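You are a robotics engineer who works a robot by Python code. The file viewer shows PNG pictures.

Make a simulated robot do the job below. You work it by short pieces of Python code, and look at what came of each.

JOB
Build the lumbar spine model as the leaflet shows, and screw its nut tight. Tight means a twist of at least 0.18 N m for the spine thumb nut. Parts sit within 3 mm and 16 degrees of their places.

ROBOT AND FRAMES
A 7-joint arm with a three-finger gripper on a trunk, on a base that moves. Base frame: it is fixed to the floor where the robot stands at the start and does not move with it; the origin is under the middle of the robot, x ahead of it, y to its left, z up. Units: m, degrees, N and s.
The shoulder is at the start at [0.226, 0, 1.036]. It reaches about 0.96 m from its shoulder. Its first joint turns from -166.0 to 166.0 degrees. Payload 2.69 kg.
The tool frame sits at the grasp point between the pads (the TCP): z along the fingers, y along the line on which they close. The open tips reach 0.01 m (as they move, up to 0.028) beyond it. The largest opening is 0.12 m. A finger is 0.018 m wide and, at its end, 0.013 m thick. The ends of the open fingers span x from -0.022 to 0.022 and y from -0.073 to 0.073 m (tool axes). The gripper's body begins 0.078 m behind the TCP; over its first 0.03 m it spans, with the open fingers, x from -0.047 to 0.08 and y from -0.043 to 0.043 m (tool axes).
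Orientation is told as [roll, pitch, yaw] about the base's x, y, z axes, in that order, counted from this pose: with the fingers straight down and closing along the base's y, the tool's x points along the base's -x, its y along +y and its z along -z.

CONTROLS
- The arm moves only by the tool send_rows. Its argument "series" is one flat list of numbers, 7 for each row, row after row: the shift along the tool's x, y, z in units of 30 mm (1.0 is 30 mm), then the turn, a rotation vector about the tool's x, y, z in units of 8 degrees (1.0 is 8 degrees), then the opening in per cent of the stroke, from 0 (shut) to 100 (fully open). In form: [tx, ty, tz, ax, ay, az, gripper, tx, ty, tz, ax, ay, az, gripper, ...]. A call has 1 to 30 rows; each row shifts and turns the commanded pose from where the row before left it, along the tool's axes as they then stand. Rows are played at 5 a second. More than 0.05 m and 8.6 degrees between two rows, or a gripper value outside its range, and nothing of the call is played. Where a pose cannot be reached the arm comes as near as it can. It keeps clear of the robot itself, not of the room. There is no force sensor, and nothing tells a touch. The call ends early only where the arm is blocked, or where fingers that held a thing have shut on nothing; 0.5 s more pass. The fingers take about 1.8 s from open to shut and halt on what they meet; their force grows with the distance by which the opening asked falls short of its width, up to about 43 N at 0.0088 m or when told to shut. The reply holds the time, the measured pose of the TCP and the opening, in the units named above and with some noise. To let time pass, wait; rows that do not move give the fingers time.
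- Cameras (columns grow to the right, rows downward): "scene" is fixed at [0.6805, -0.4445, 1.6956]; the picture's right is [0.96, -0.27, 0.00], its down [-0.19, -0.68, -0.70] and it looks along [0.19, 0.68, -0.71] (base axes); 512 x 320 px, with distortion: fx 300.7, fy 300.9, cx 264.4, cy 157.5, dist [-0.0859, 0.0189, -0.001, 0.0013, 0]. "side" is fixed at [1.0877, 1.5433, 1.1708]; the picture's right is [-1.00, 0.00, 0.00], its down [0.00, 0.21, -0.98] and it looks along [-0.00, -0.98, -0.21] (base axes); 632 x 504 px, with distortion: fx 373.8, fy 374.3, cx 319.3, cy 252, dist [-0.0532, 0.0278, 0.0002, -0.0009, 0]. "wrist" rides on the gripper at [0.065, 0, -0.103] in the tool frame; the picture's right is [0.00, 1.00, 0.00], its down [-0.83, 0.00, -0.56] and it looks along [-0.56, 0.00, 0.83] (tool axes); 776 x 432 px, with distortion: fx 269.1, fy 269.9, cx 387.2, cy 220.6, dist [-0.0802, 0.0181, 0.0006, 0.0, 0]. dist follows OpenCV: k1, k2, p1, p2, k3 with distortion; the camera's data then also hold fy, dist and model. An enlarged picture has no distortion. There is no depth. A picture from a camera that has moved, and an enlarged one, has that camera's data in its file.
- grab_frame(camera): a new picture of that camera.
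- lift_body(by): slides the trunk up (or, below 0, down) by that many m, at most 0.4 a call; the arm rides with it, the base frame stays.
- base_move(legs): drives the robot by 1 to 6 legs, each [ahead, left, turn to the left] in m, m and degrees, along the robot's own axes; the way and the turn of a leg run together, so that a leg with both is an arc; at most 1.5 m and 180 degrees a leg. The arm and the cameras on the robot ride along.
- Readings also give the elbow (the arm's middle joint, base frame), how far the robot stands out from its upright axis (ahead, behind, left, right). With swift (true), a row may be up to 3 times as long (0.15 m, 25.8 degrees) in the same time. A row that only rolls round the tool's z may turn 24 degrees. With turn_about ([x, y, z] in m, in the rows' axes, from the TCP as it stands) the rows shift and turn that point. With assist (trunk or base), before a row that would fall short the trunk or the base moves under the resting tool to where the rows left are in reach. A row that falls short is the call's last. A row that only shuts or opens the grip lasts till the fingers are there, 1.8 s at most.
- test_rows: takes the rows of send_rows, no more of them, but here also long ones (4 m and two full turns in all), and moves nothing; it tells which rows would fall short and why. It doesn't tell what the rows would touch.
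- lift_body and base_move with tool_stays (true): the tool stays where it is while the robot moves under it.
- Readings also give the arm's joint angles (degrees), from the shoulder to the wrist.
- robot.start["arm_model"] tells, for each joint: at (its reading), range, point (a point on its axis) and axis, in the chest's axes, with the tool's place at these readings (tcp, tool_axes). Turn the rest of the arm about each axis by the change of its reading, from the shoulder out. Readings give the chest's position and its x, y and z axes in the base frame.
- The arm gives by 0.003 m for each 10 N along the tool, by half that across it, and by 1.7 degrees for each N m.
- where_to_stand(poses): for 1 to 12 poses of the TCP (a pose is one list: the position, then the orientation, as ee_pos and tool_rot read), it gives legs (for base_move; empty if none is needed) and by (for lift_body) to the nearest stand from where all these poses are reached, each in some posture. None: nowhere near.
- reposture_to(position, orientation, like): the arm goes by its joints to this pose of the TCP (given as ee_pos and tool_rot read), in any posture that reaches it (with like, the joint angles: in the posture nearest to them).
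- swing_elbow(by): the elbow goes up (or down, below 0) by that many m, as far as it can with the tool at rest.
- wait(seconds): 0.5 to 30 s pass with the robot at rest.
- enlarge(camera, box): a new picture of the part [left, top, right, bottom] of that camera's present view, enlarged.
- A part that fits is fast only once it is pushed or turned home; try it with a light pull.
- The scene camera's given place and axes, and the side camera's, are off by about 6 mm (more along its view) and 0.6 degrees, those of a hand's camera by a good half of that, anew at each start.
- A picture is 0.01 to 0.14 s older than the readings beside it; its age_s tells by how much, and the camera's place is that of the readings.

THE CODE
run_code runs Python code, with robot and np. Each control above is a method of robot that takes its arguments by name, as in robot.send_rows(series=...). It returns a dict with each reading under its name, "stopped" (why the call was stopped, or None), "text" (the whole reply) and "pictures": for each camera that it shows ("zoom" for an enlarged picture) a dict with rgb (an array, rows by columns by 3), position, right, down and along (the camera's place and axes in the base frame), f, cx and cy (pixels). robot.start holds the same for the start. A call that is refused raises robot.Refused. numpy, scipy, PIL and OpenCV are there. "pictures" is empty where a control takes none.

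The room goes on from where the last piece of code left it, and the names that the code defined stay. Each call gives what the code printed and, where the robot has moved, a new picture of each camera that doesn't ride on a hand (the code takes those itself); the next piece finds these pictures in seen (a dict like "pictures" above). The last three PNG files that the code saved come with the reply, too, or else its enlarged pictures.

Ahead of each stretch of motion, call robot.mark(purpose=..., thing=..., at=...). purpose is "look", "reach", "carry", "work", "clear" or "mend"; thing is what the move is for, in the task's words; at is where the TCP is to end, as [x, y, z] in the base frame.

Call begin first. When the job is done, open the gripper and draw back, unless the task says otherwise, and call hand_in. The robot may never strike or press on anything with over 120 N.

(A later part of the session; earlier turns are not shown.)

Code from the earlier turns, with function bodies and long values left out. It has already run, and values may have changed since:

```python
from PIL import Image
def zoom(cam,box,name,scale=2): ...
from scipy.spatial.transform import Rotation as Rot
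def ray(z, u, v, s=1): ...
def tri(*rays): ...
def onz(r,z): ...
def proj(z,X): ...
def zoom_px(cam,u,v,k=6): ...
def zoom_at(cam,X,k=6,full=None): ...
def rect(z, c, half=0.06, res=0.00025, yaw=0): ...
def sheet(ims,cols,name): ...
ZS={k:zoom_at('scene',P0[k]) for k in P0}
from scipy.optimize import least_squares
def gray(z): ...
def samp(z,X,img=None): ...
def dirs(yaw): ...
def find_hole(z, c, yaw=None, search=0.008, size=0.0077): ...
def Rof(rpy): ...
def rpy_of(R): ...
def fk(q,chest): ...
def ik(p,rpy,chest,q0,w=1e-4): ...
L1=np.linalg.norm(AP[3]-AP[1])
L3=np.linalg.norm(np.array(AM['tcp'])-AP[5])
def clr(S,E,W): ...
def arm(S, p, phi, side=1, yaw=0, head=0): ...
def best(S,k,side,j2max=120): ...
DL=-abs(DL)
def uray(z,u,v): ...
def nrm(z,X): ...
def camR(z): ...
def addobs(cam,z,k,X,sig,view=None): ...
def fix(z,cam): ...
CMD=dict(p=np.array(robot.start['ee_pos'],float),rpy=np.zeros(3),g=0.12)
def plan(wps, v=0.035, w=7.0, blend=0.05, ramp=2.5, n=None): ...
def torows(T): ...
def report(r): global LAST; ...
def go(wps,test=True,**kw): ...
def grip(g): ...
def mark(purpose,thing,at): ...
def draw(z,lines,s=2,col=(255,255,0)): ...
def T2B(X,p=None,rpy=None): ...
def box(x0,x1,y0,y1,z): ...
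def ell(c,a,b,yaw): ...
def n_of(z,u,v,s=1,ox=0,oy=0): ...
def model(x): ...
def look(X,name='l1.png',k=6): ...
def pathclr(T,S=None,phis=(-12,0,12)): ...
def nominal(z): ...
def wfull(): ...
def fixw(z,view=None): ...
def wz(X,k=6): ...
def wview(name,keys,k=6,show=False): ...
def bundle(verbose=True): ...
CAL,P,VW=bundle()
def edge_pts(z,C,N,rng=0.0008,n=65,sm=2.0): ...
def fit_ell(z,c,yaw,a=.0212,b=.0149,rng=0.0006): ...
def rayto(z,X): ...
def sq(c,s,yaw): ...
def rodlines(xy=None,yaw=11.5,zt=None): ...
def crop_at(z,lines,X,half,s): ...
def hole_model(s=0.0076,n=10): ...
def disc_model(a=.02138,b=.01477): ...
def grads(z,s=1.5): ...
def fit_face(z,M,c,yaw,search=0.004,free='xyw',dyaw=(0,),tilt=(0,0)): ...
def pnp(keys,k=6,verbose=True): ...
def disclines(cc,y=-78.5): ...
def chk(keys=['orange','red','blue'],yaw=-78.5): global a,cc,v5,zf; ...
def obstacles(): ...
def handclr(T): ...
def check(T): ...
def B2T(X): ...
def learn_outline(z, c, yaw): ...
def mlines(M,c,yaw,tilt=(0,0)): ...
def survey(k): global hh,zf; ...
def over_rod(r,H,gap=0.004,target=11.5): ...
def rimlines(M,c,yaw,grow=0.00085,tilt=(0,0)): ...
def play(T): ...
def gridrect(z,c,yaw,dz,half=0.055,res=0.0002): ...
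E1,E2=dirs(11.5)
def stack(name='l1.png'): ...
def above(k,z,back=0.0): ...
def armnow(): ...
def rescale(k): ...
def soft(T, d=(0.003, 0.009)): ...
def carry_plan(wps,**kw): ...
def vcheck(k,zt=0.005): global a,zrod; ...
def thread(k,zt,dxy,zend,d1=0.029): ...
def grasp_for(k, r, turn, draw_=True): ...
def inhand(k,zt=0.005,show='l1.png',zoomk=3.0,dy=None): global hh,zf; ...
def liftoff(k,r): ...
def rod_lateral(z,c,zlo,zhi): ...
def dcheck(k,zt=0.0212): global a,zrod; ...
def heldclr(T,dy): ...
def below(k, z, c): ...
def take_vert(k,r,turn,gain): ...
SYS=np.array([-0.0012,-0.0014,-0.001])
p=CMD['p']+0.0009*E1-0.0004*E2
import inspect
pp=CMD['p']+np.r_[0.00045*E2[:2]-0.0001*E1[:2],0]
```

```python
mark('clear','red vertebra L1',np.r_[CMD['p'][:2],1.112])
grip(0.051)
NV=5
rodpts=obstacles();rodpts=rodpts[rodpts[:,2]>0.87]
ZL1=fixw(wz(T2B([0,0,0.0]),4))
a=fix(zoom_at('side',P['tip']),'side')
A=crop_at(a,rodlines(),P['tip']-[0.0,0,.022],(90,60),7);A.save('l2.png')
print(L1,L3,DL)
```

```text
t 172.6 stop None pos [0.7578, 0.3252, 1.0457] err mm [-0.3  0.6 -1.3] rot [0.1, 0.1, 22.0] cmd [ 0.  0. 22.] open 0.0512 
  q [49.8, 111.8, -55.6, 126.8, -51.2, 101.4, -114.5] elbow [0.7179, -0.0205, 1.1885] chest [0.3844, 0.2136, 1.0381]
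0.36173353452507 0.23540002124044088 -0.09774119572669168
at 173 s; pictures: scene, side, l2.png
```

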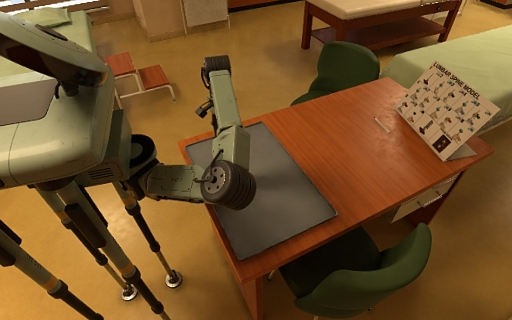

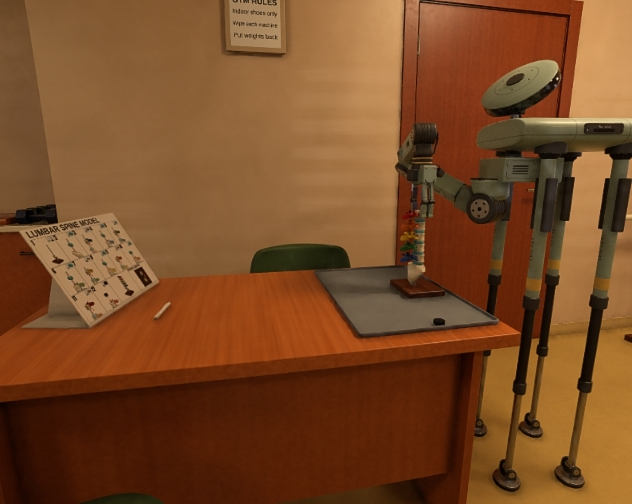

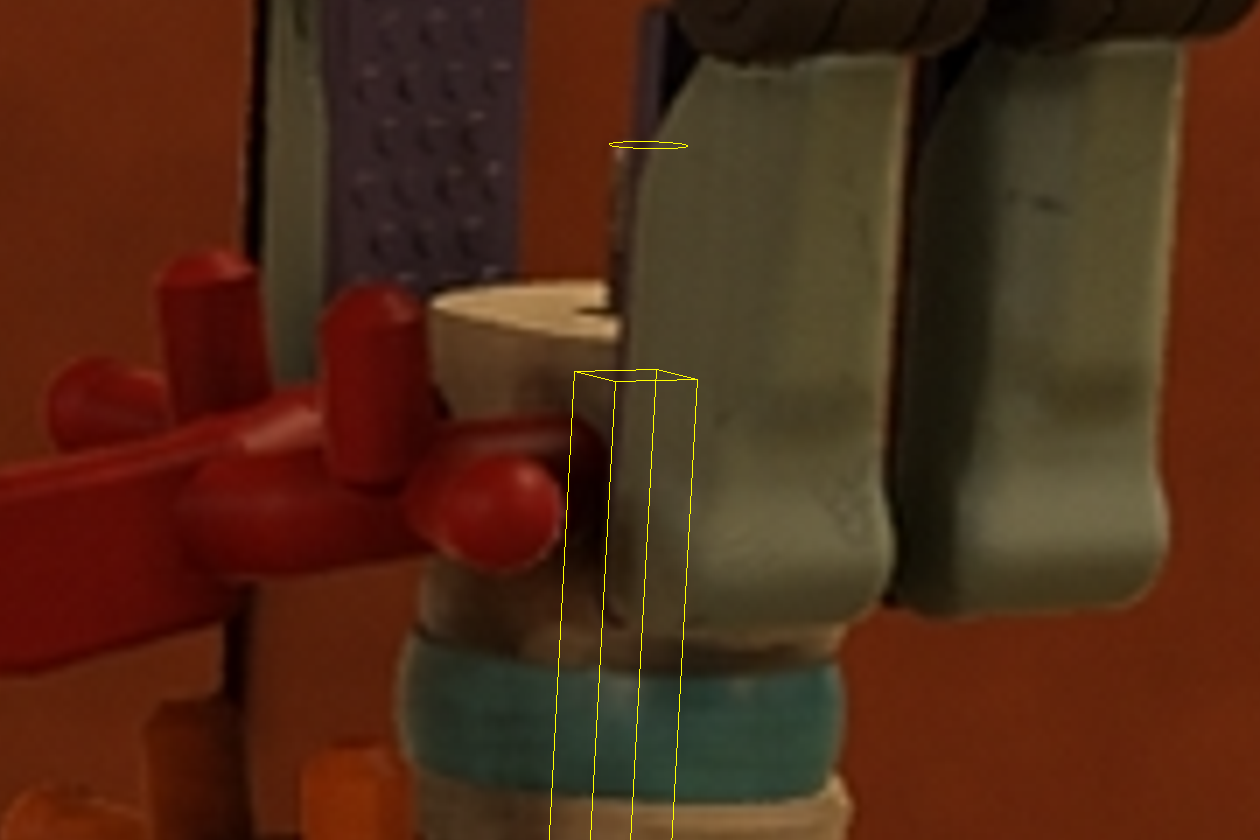

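```python
pn=np.r_[P['nut'][:2],0.80];pr=np.r_[P['tip'][:2],1.10]
path=[pn,pn+[0,0,.1],pn+[0,-.03,.2],(pn+pr)/2+[0,0,.14],pr+[0,0,.02],pr-[0,0,.025]]
print('   sx:',[0.30,0.34,0.38,0.42])
for sy in [0.45,0.5,0.55,0.6,0.65,0.7]:
    row=[]
    for sx in [0.30,0.34,0.38,0.42]:
        S=np.array([sx,sy,1.038]);cs=[]
        for p in path:
            for ph in(-20,-10,0,15,30):
                a_=arm(S,p,ph);cs.append(-999 if a_ is None else int(1000*a_['c']))
        a1=arm(S,pn,0,yaw=-78.5);a2=arm(S,pr,0,yaw=0)
        row.append((min(cs),a1['q'][[0,3]].round().tolist(),None if a2 is None else a2['q'][[0,3,5,6]].round().tolist()))
    print(sy,row)
s0=robot.start['pictures']['scene']
L=[]
for cx,cy in[(0.26,0.217),(0.14,0.56)]:
    L.append([np.array([cx+a*.306,cy+b*.306,0]) for a,b in[(1,1),(1,-1),(-1,-1),(-1,1),(1,1)]])
draw(s0,L,2).save('l1.png')
draw(seen['side'],L,2).save('l2.png')
```

```text
sx: [0.3, 0.34, 0.38, 0.42]
0.45 [(7, [32.0, 104.0], [65.0, 90.0, 112.0, -146.0]), (-25, [34.0, 112.0], [71.0, 97.0, 112.0, -142.0]), (-56, [36.0, 119.0], [76.0, 104.0, 112.0, -140.0]), (-52, [37.0, 126.0], [82.0, 111.0, 111.0, -138.0])]
0.5 [(25, [39.0, 107.0], [68.0, 86.0, 112.0, -153.0]), (-4, [42.0, 115.0], [75.0, 94.0, 112.0, -150.0]), (-36, [44.0, 122.0], [81.0, 101.0, 112.0, -148.0]), (-52, [46.0, 129.0], [87.0, 107.0, 111.0, -147.0])]
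0.55 [(47, [46.0, 109.0], [71.0, 82.0, 112.0, -161.0]), (21, [49.0, 117.0], [78.0, 90.0, 112.0, -159.0]), (-7, [52.0, 125.0], [84.0, 97.0, 112.0, -157.0]), (-36, [55.0, 132.0], [91.0, 103.0, 112.0, -156.0])]
0.6 [(70, [52.0, 110.0], [73.0, 76.0, 113.0, -169.0]), (49, [56.0, 118.0], [80.0, 84.0, 112.0, -167.0]), (26, [60.0, 126.0], [86.0, 91.0, 112.0, -165.0]), (1, [63.0, 133.0], [93.0, 98.0, 112.0, -165.0])]
0.65 [(95, [58.0, 110.0], [73.0, 68.0, 113.0, -178.0]), (77, [63.0, 118.0], [80.0, 77.0, 113.0, -175.0]), (60, [67.0, 126.0], [87.0, 85.0, 112.0, -174.0]), (42, [71.0, 133.0], [94.0, 91.0, 112.0, -173.0])]
0.7 [(120, [64.0, 109.0], [71.0, 59.0, 113.0, 173.0]), (106, [69.0, 117.0], [79.0, 68.0, 113.0, 176.0]), (92, [74.0, 124.0], [87.0, 76.0, 113.0, 177.0]), (79, [78.0, 132.0], [94.0, 83.0, 112.0, 178.0])]
at 173 s; pictures: l1.png, l2.png
```

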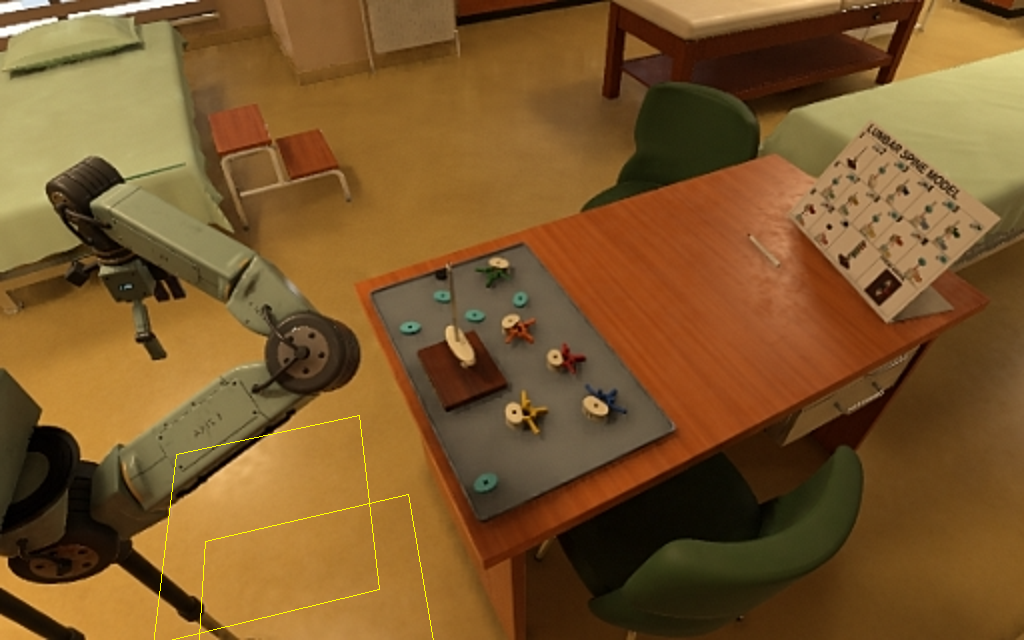

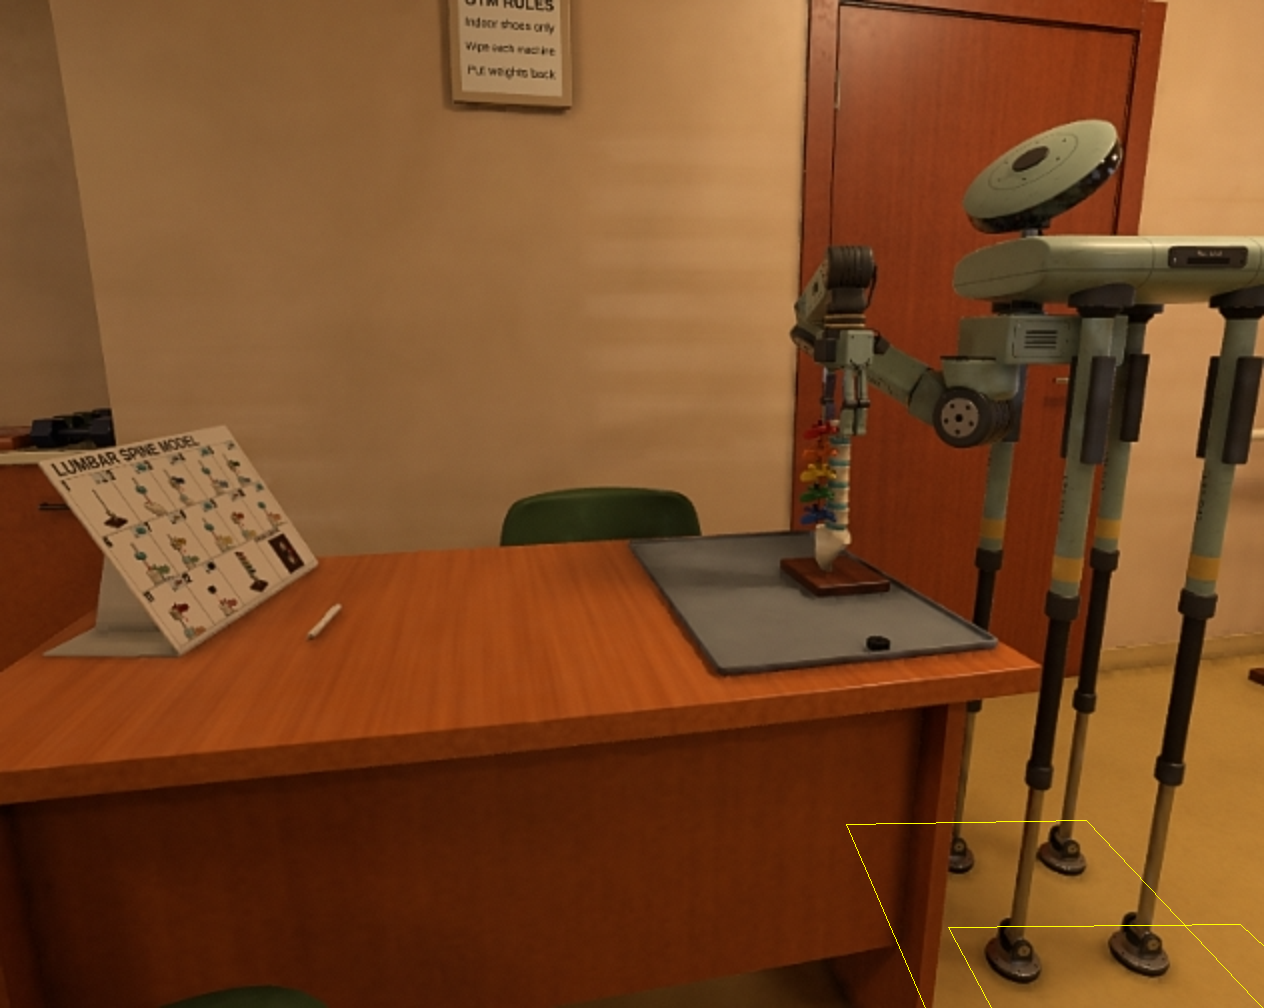

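```python
mark('clear','red vertebra L1',np.r_[CMD['p'][:2],1.125])
go([(np.r_[CMD['p'][:2],1.125],None,None)],v=0.022,ramp=2)
stack('l1.png')
mark('reach','spine thumb nut',np.r_[P['nut'][:2],0.80])
r=robot.base_move(legs=[[-0.107,0.467,0]],tool_stays=True)
print(r['text']);report(r);armnow()
```

```text
t 174.2 stop None pos [0.7578, 0.3263, 1.1257] err mm [-0.3  1.7  0.7] rot [0.1, 0.1, 22.0] cmd [ 0.  0. 22.] open 0.0512 
  q [48.4, 117.2, -49.2, 116.5, -45.0, 108.4, -116.3] elbow [0.7089, -0.0049, 1.2216] chest [0.3848, 0.2112, 1.0383]
time_s: 180.5
ee_pos: [0.7583, 0.3259, 1.1254]
tool_rot: [0.2, 0.2, 21.9]
opening: 0.0512
joint angles: [83.8, 111.6, -54.2, 105.4, -56.4, 115.5, -165.9]
elbow: [0.4814, 0.1645, 1.1902]
trunk travel left (down, up): [-0.615, -0.002]
robot x, y, heading: [0.1981, 0.4863, -0.4]
stands out: [0.614, 0.306, 0.306, 0.396]
chest position: [0.3227, 0.4873, 1.0365]
chest axes: [[1.0, -0.0085, 0.0001], [0.0085, 1.0, 0.0003], [-0.0001, -0.0003, 1.0]]
cut short: leg 1
t 180.5 stop None pos [0.7583, 0.3259, 1.1254] err mm [0.2 1.3 0.4] rot [0.2, 0.2, 21.9] cmd [ 0.  0. 22.] open 0.0512 
  q [83.8, 111.6, -54.2, 105.4, -56.4, 115.5, -165.9] elbow [0.4814, 0.1645, 1.1902] chest [0.3227, 0.4873, 1.0365]
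forearm axis: level distance to rod 0.0 at z 1.359 | elbow 0.319 1.188
at 180 s; pictures: scene, side, l1.png
```

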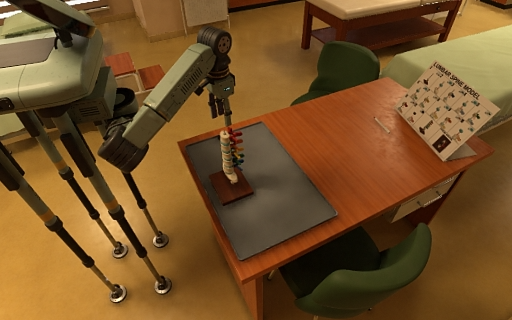

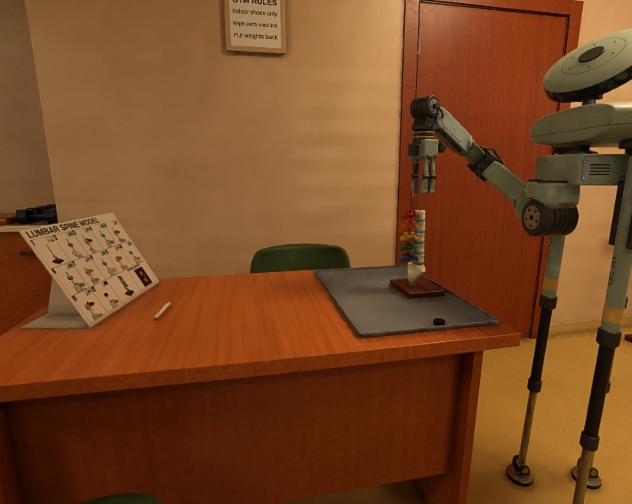

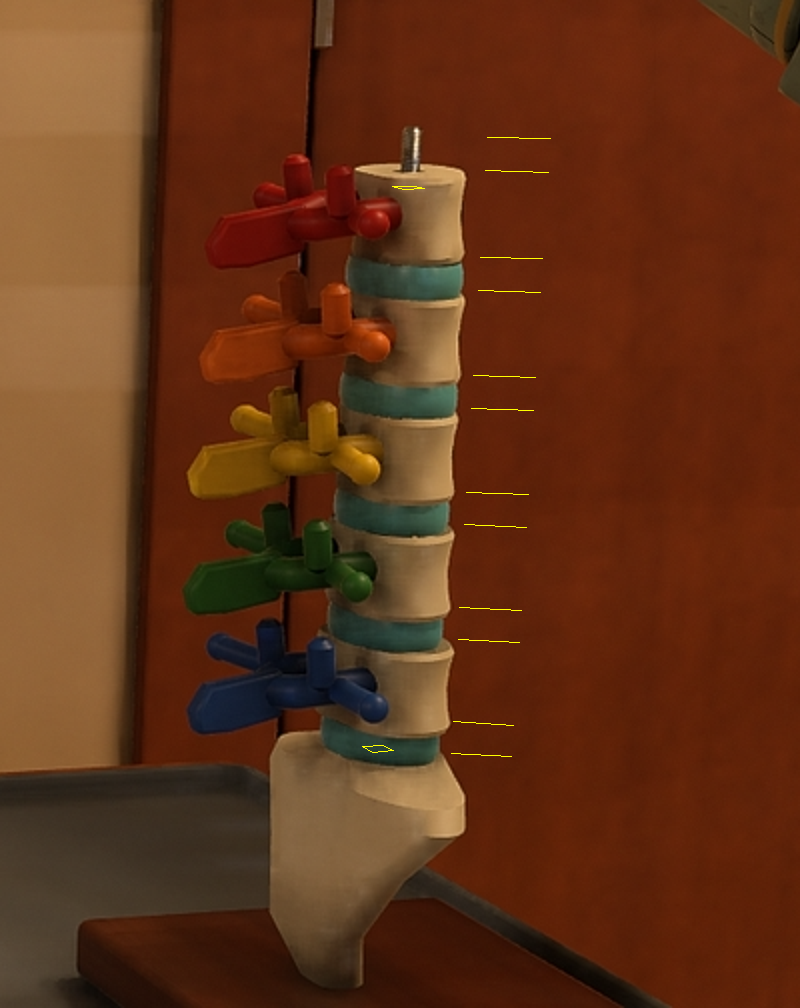

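```python
REF={}
for cam in('scene','side'):
    REF[cam]=[fix(zoom_at(cam,P['tip']),cam) for _ in range(3)]
    REF[cam+'_base']=[fix(zoom_at(cam,np.r_[P['tip'][:2],0.80]),cam) for _ in range(3)]
A=crop_at(REF['scene'][0],rodlines(),P['tip']-[0,0,.01],(50,50),6)
B=crop_at(REF['side'][0],rodlines(),P['tip']-[0,0,.01],(50,50),6)
Image.fromarray(np.hstack([np.array(A),np.array(B)])).save('l1.png')
zn=fix(zoom_at('side',P['nut']),'side')
crop_at(zn,[],P['nut']-[0,0,.007],(60,45),8).save('l2.png')
zt=fixw(wz(P['tip'],4));draw(zt,rodlines(),1).save('l3.png')
```

```text
at 180 s; pictures: l1.png, l2.png, l3.png
```

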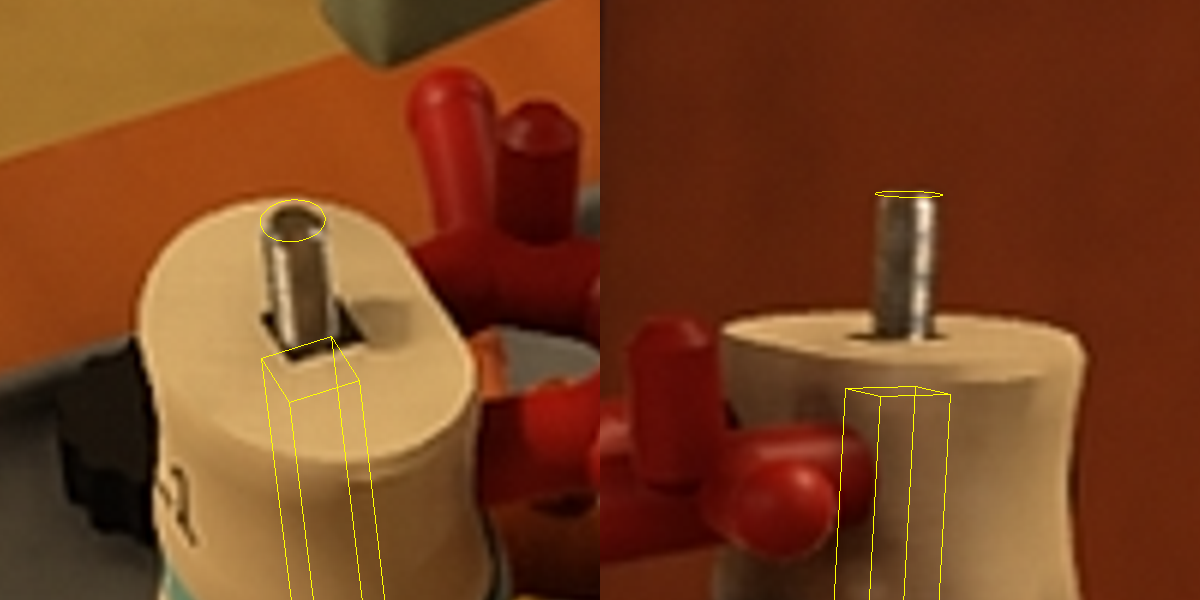

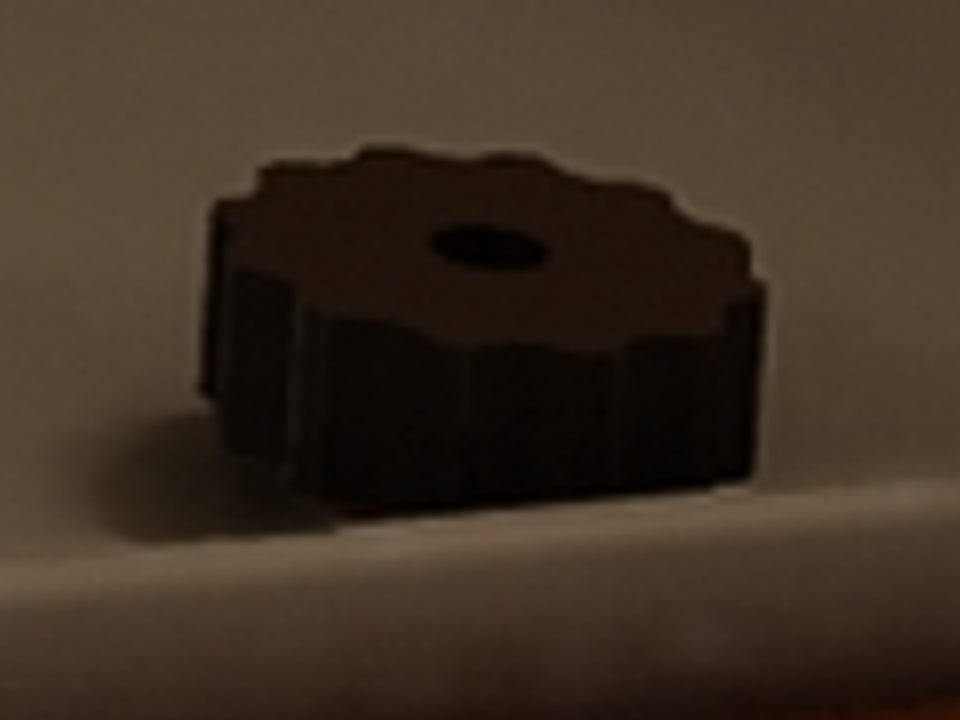

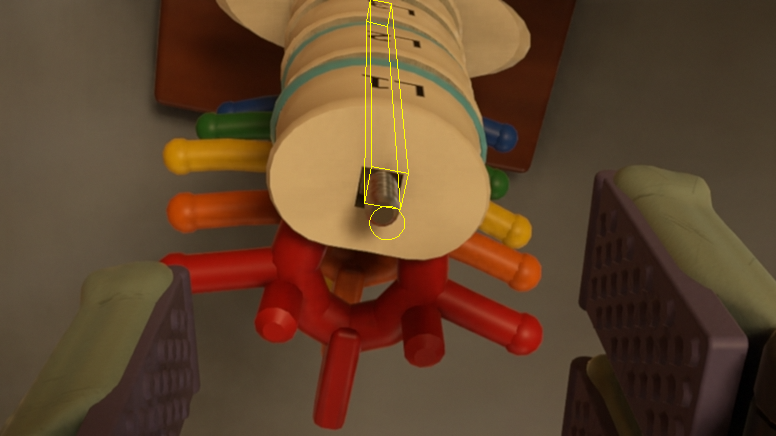

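```python
def avg_read(n=8):
    R=[robot.grab_frame(camera='scene') for _ in range(n)]
    return R
r=robot.grab_frame(camera='wrist');print([k for k in r if k!='pictures'], r['text'])
before=np.array(LAST['ee_pos']);yb=LAST['tool_rot'][2]
r=robot.base_move(legs=[[-0.025,0.213,0]])
print(r['text']);report(r);armnow()
CMD['p']=CMD['p']+np.array(r['ee_pos'])-before;CMD['rpy'][2]+=r['tool_rot'][2]-yb
print(CMD)
```

```text
['stopped', 'text', 'taken'] taken
time_s: 183.0
ee_pos: [0.7362, 0.5443, 1.1256]
tool_rot: [0.0, 0.3, 22.1]
opening: 0.0512
joint angles: [83.8, 111.6, -54.2, 105.4, -56.4, 115.4, -165.9]
elbow: [0.46, 0.3793, 1.1875]
trunk travel left (down, up): [-0.615, -0.002]
robot x, y, heading: [0.1733, 0.7041, -0.2]
stands out: [0.614, 0.306, 0.306, 0.396]
chest position: [0.299, 0.7041, 1.0371]
chest axes: [[1.0, -0.0053, 0.0], [0.0053, 1.0, -0.0003], [0.0, 0.0003, 1.0]]
t 183.0 stop None pos [0.7362, 0.5443, 1.1256] err mm [-21.9 219.7   0.6] rot [0.0, 0.3, 22.1] cmd [ 0.  0. 22.] open 0.0512 
  q [83.8, 111.6, -54.2, 105.4, -56.4, 115.4, -165.9] elbow [0.46, 0.3793, 1.1875] chest [0.299, 0.7041, 1.0371]
forearm axis: level distance to rod 0.19 at z 1.31 | elbow 0.302 1.189
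{'p': array([0.736 , 0.543 , 1.1252]), 'rpy': array([ 0.  ,  0.  , 22.24]), 'g': np.float64(0.051)}
at 183 s; pictures: scene, side
```

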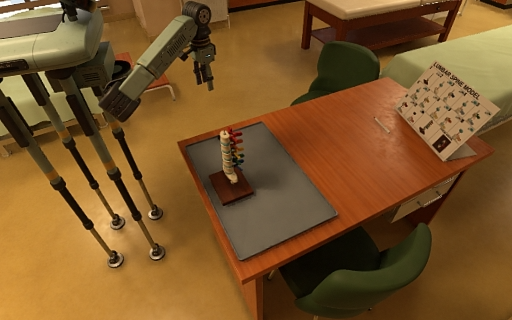

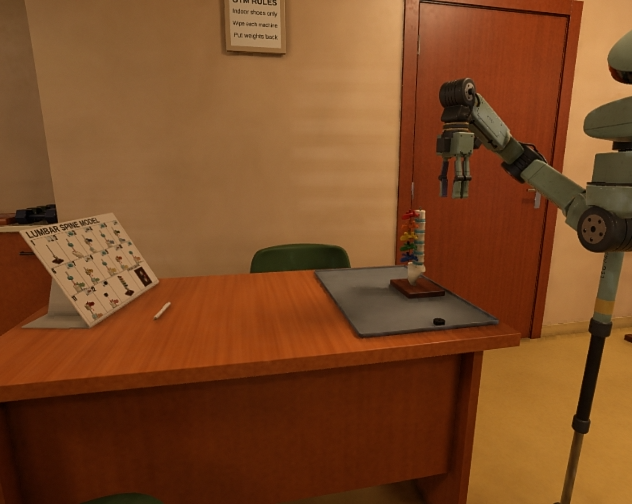

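```python
def topview(z,c,half=0.022,n=660,gain=3):
    u=np.linspace(-half,half,n);X=c+np.stack([*np.meshgrid(u,-u),np.zeros((n,n))],-1)
    return np.clip(np.stack([samp(z,X,z['rgb'][...,k].astype(float)) for k in range(3)],-1)*gain,0,255).astype(np.uint8)
Image.fromarray(np.hstack([topview(zn,P['nut']),topview(fix(ZS['nut'],'scene'),P['nut'])])).save('l1.png')
T=plan([(np.r_[(P['nut']+SYS)[:2],0.93],-72,0.047),(np.r_[(P['nut']+SYS)[:2],0.826],-78.5,0.047)],blend=0.08)
check(T);print(pathclr(T,phis=(-20,0,20)))
```

```text
18 every row is in reach 
arm [203, 197, 187, 178, 169, 160, 151, 143, 134, 126, 118, 111, 104, 98, 94, 96, 98, 99] 
hand [135, 135, 135, 137, 141, 147, 154, 150, 146, 144, 145, 150, 157, 165, 172, 174, 175, 175]
[170, 164, 155, 147, 138, 130, 123, 116, 109, 103, 97, 93, 89, 88, 92, 95, 99, 100]
at 183 s; pictures: scene, side, l1.png
```

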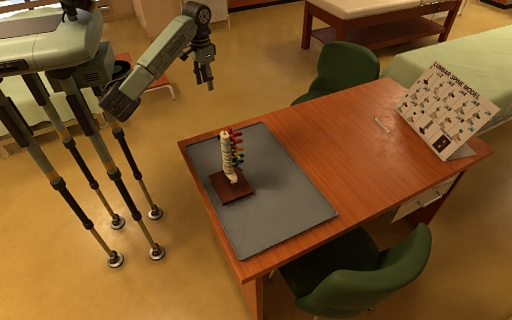

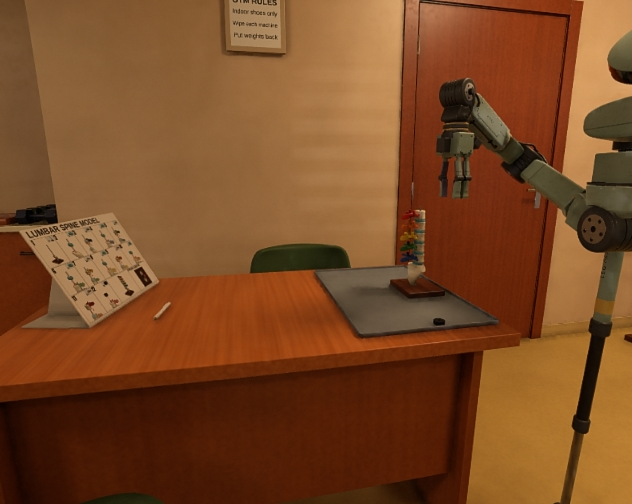

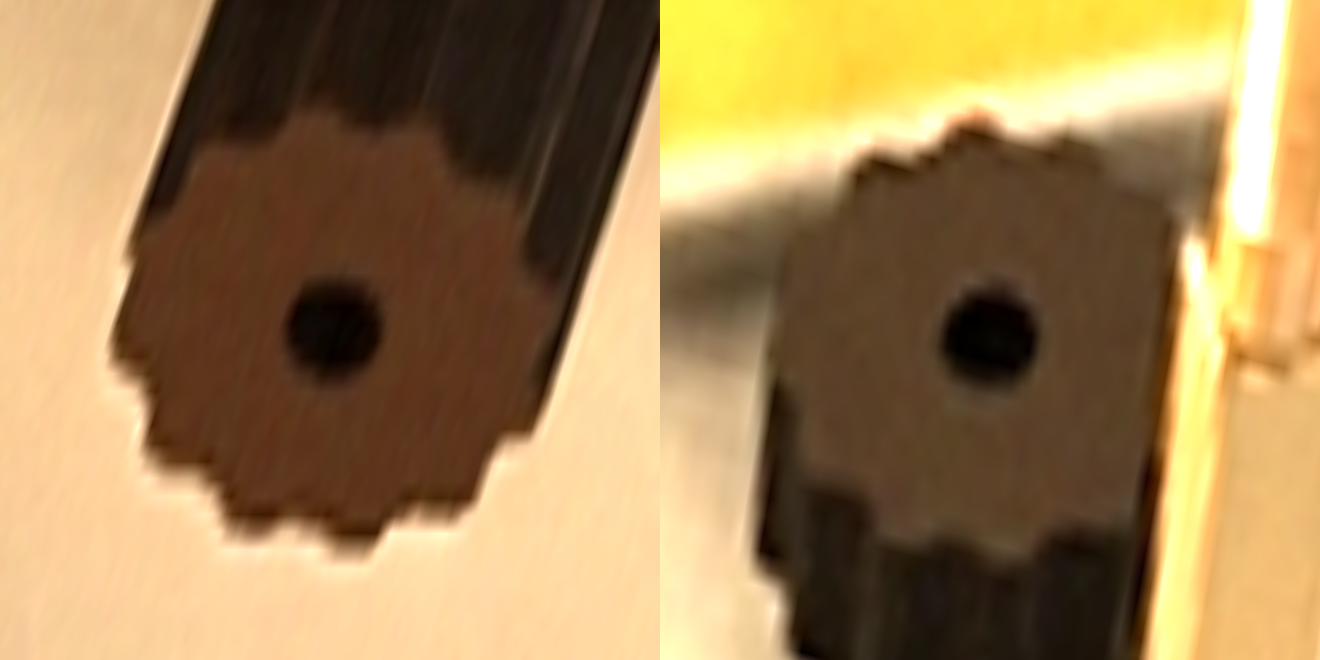

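```python
mark('reach','spine thumb nut',np.r_[P['nut'][:2],0.80])
go([(np.r_[(P['nut']+SYS)[:2],0.93],-78,0.046),(np.r_[(P['nut']+SYS)[:2],0.822],-85,0.046)],blend=0.08)
armnow()
zw=fixw(wz(P['nut'],3.2));zs=fix(zoom_at('side',P['nut']+[0,0,.015]),'side')
Ln=[ell(P['nut'],.015,.015,0),ell(P['nut'],.0032,.0032,0)]
def bright(z,g=0.6):
    o=dict(z);o['rgb']=(255*(z['rgb']/255.)**g).astype(np.uint8);return o
draw(bright(zw),Ln,2).save('l1.png')
def fingerlines(g=None,tip=0.028):
    g=(LAST['opening'] if g is None else g)/2;L=[]
    for x0,x1,y in[(-.009,.009,-g),(.004,.022,g),(-.022,-.004,g)]:
        L.append(np.array([T2B([x0,y,0]),T2B([x0,y,tip]),T2B([x1,y,tip]),T2B([x1,y,0])]))
    return L
crop_at(bright(zs),Ln+fingerlines(),P['nut']+[0,0,.012],(110,80),6).save('l2.png')
```

```text
t 187.3 stop None pos [0.7669, 0.6198, 0.8233] err mm [-2.7  0.3  1.3] rot [-0.3, -0.1, -85.5] cmd [  0.   0. -85.] open 0.0453 
  q [76.7, 103.5, -93.2, 128.6, -81.2, 79.4, -44.3] elbow [0.5132, 0.3719, 1.1186] chest [0.2989, 0.7042, 1.0371]
forearm axis: level distance to rod 0.183 at z 1.101 | elbow 0.25 1.119
at 187 s; pictures: scene, side, l1.png, l2.png
```

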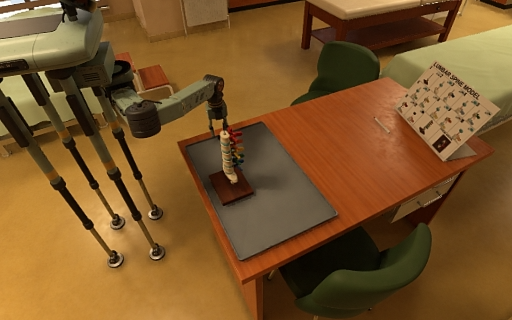

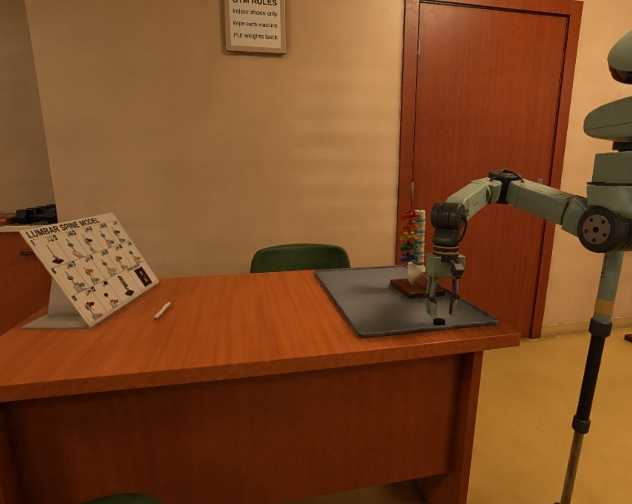

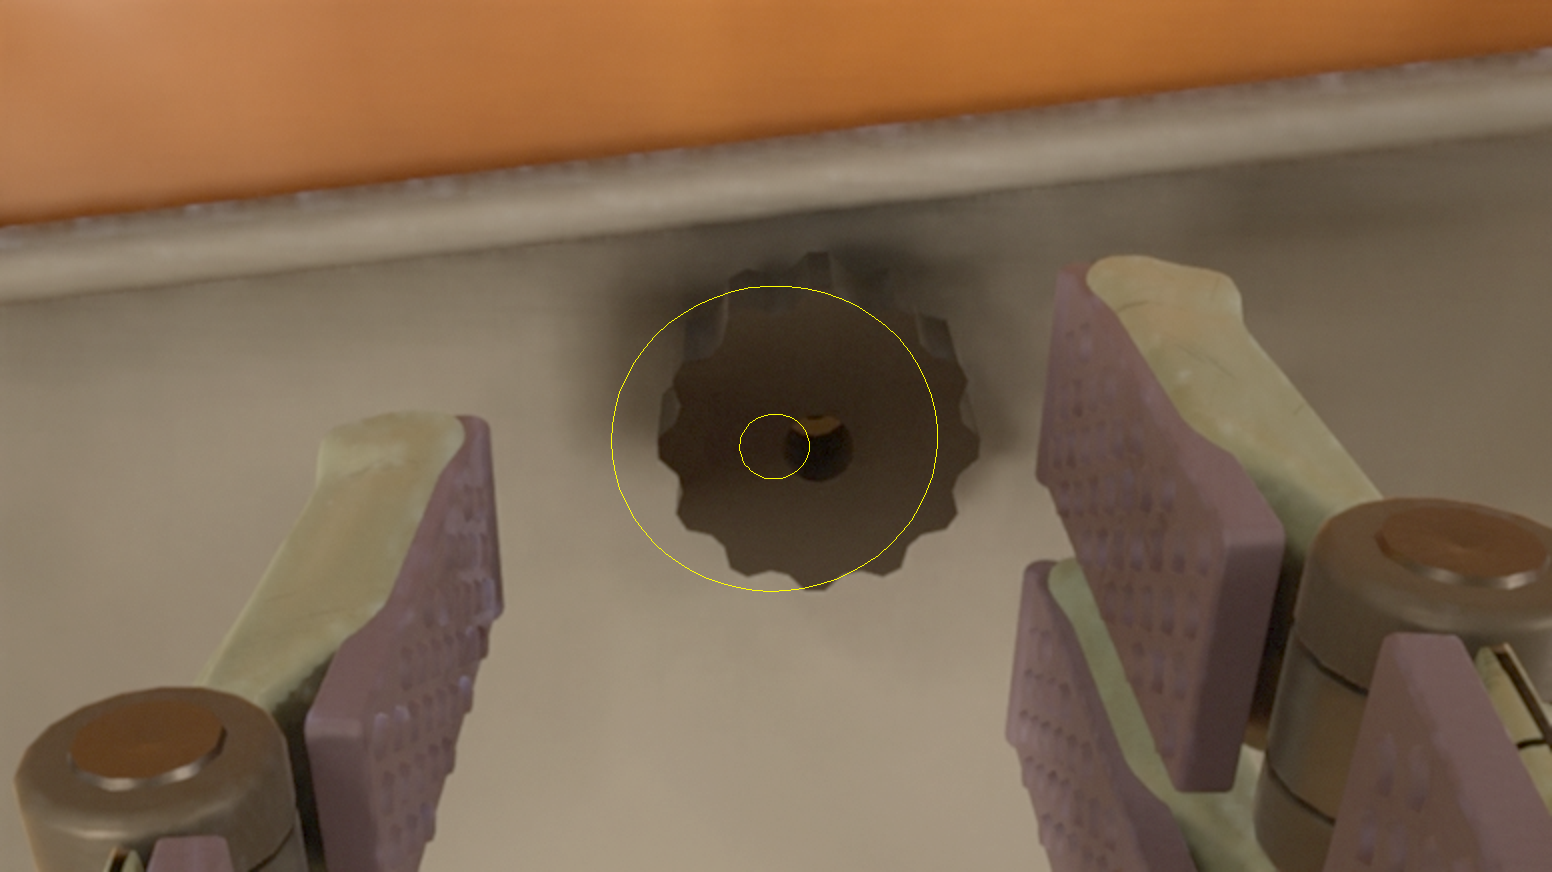

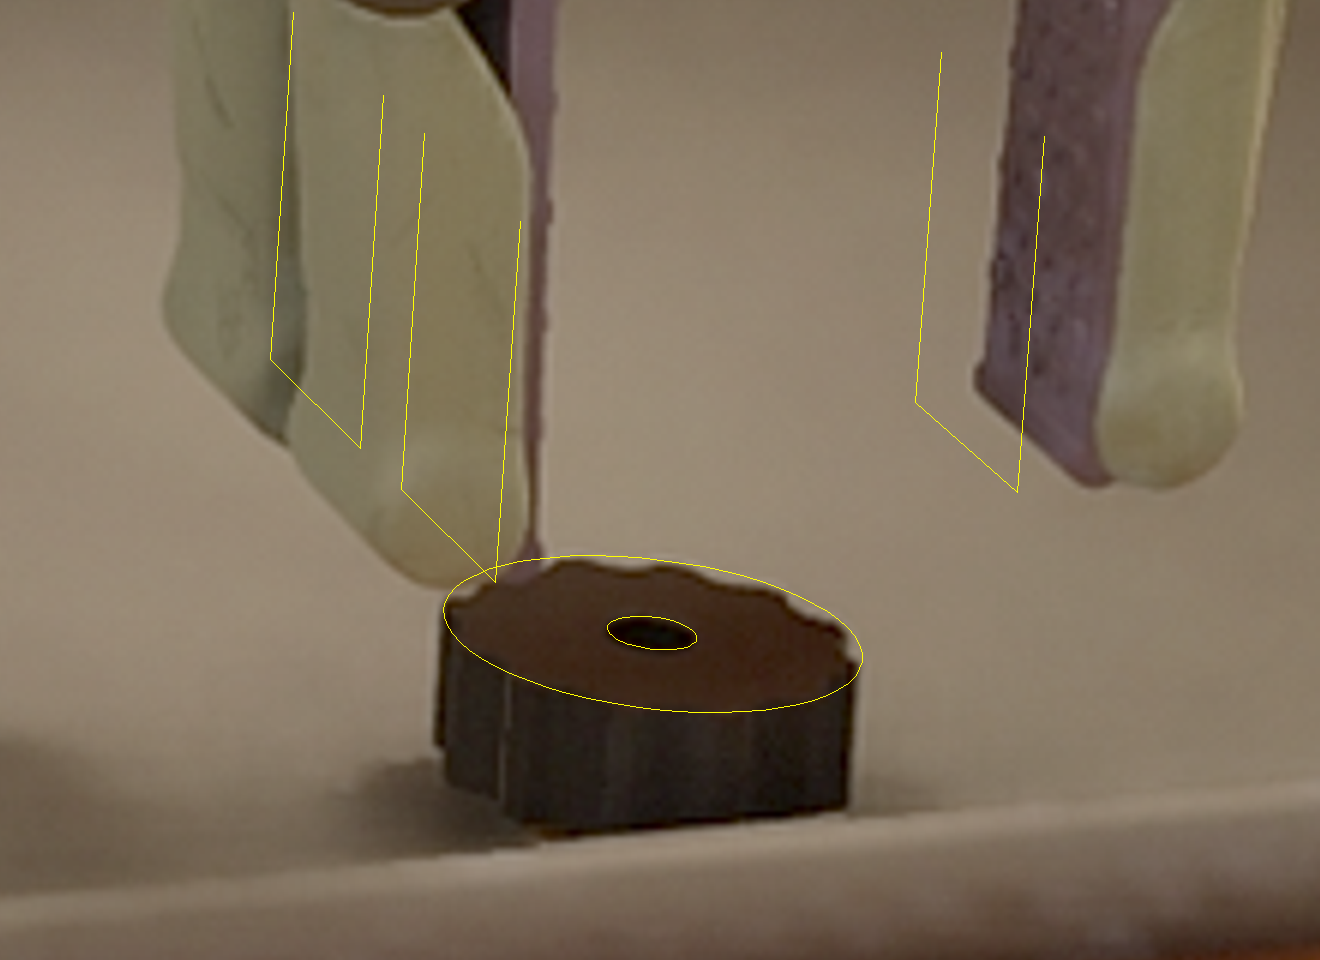

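```python
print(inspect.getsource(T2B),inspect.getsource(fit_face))
def nut_poly(R=0.015,r=0.0136):
    pts=[]
    for k in range(12):
        for da,rr in[(-3.75,R),(3.75,R),(11.25,r),(18.75,r)]:
            a=np.radians(30*k+da);pts.append([rr*np.cos(a),rr*np.sin(a),0])
    return np.array(pts+pts[:1])
def Rz(y): return Rot.from_euler('z',y,degrees=True).as_matrix()
def nut_lines(c,ph,hk=0.012,hc=0.0153,rc=0.007,full=True):
    Q=nut_poly()@Rz(ph).T
    L=[c+Q,ell(c,.0032,.0032,0)]
    if full: L+=[c+Q-[0,0,hk],ell(c-[0,0,hc],rc,rc,0)]
    return L
def fit_nut(z,c,ph,rng=0.0006,freez=True,sel=None):
    x=np.r_[c*1000,ph];Q=nut_poly()
    A,B=Q[:-1],Q[1:];C0=np.concatenate([A+(B-A)*t for t in(0.3,0.5,0.7)]);D=np.tile(B-A,(3,1));N0=np.c_[D[:,1],-D[:,0],0*D[:,0]];N0/=np.linalg.norm(N0,axis=1)[:,None]
    for it in range(4):
        C=x[:3]/1000+C0@Rz(x[3]).T;N=N0@Rz(x[3]).T
        m=((C-z['position'])*N).sum(1)>0.005
        if sel is not None: m&=sel(C)
        E,st=edge_pts(z,C[m],N[m],rng)
        ray=E-z['position']
        def f(x):
            X=z['position']+ray*((x[2]/1000-z['position'][2])/ray[:,2])[:,None]
            return np.r_[(((X-x[:3]/1000)@Rz(x[3])-C0[m])*N0[m]).sum(1)*1000,(0 if freez else 10)*(x[2]-c[2]*1000)]
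        s=least_squares(f,x,loss='cauchy',f_scale=0.08);x=s.x
    return x[:3]/1000,x[3],np.median(abs(s.fun))
c0=P['nut']+0.004*dirs(-85)[1]
for fz in(True,False):
    c,ph,e=fit_nut(zw,c0,5,freez=fz);print((B2T(c)*1000).round(2),ph,e,c)
crop_at(bright(zw),nut_lines(c,ph),c,(110,110),4).save('l1.png')
crop_at(bright(zs),nut_lines(P['nut'],5),P['nut']-[0,0,.005],(55,45),9).save('l2.png')
```

```text
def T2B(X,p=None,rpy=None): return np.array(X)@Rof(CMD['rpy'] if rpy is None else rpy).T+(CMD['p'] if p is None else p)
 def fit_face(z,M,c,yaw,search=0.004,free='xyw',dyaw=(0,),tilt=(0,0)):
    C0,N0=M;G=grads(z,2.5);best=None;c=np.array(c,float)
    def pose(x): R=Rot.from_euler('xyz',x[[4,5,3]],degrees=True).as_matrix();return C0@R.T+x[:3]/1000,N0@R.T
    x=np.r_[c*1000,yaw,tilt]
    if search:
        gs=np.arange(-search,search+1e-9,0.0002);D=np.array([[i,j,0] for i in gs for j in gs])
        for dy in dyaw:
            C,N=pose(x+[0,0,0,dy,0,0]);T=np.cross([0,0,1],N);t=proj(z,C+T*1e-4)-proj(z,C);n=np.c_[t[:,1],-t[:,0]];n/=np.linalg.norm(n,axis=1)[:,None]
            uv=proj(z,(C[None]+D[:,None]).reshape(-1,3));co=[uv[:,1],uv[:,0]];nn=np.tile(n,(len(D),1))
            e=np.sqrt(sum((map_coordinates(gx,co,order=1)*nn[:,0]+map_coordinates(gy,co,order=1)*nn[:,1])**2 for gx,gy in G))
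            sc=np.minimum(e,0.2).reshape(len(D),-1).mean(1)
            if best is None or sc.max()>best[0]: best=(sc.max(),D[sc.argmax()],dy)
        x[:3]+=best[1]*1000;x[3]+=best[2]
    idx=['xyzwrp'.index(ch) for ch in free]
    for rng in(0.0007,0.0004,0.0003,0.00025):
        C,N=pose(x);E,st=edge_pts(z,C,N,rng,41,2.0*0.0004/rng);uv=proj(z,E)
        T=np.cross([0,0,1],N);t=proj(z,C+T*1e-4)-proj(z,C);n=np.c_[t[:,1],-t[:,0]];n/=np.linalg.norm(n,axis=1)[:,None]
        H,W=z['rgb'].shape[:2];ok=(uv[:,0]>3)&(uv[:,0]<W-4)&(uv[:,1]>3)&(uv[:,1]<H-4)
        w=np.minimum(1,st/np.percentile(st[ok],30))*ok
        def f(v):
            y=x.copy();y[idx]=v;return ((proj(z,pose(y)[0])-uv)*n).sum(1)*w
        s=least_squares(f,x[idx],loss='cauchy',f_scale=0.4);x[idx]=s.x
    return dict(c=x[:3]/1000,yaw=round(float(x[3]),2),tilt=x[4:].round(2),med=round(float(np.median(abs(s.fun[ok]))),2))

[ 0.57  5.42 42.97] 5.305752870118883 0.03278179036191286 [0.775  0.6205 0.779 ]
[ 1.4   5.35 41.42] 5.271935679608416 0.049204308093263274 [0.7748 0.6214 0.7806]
at 187 s; pictures: l1.png, l2.png
```

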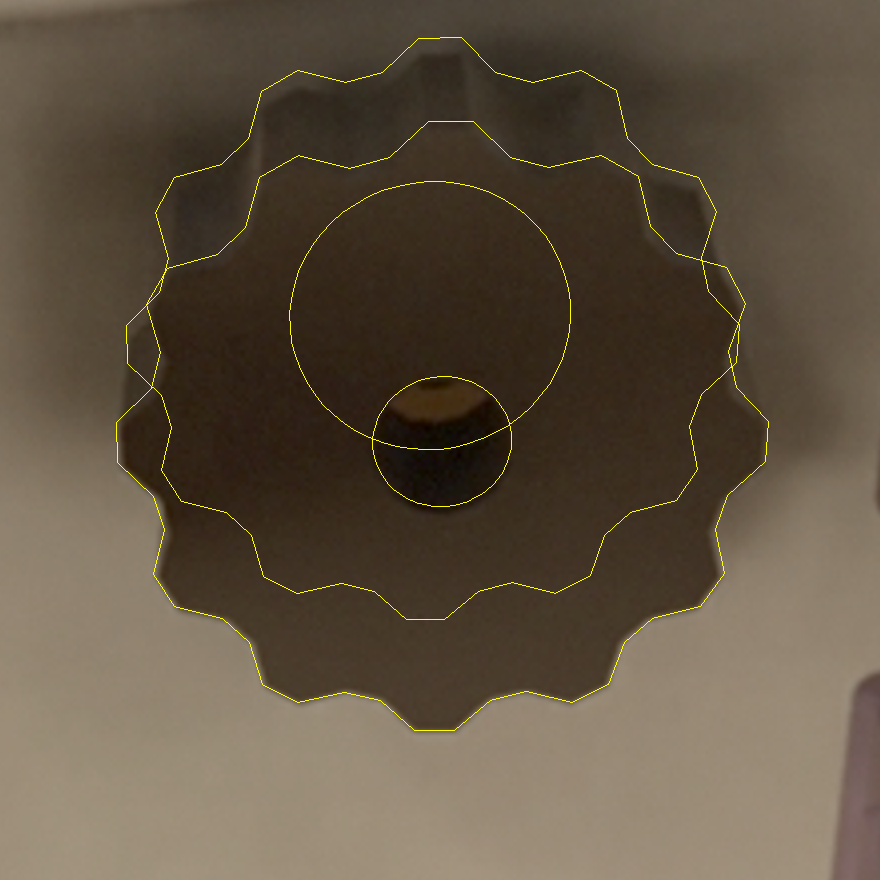

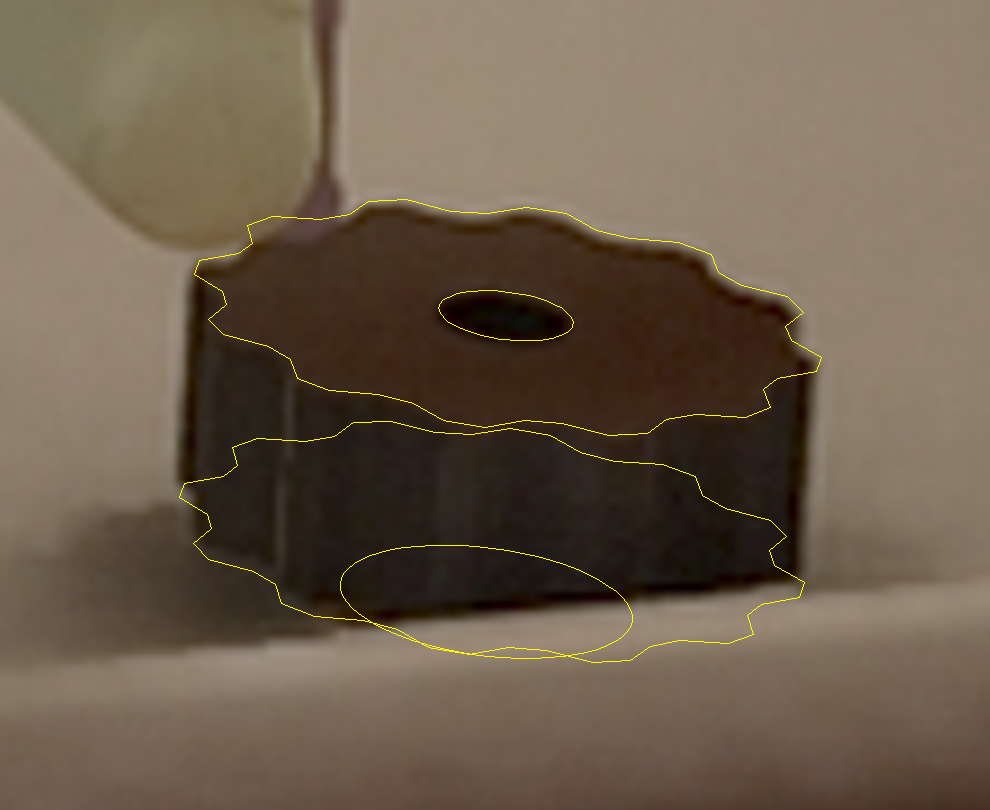

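```python
p1=T2B([0.0008,0.0043,0.011]);p2=T2B([0.0008,0.0043,0.0233])
mark('reach','spine thumb nut',p2)
go([(p1,None,None),(p2,None,0.043)],v=0.008,blend=0.004,ramp=1)
def nutcheck(c0,ph0,name='l1.png',k=3.2):
    global zw
    zw=fixw(wz(c0,k));c,ph=c0,ph0
    for rng in(0.0014,0.0006): c,ph,e=fit_nut(zw,c,ph,rng=rng,freez=rng<0.001)
    print('nut in tool',(B2T(c)*1000).round(2),'phase rel',round((ph-CMD['rpy'][2]+15)%30-15,2),'err',round(e,3))
    if name: draw(bright(zw),nut_lines(c,ph,full=False),2).save(name)
    return c,ph
c,ph=nutcheck(c,ph)
zs=fix(zoom_at('side',P['nut']+[0,0,.015]),'side')
crop_at(bright(zs),fingerlines(),P['nut']+[0,0,.002],(110,70),6).save('l2.png')
```

```text
t 188.5 stop None pos [0.7692, 0.6221, 0.8026] err mm [-4.6  1.4  3.9] rot [0.2, 0.0, -85.4] cmd [  0.   0. -85.] open 0.0423 
  q [75.4, 102.0, -96.1, 127.9, -84.2, 77.8, -43.7] elbow [0.5219, 0.3702, 1.1088] chest [0.2986, 0.7042, 1.0373]
nut in tool [-1.29 -0.87 22.93] phase rel 0.43 err 0.036
at 189 s; pictures: scene, side, l1.png, l2.png
```

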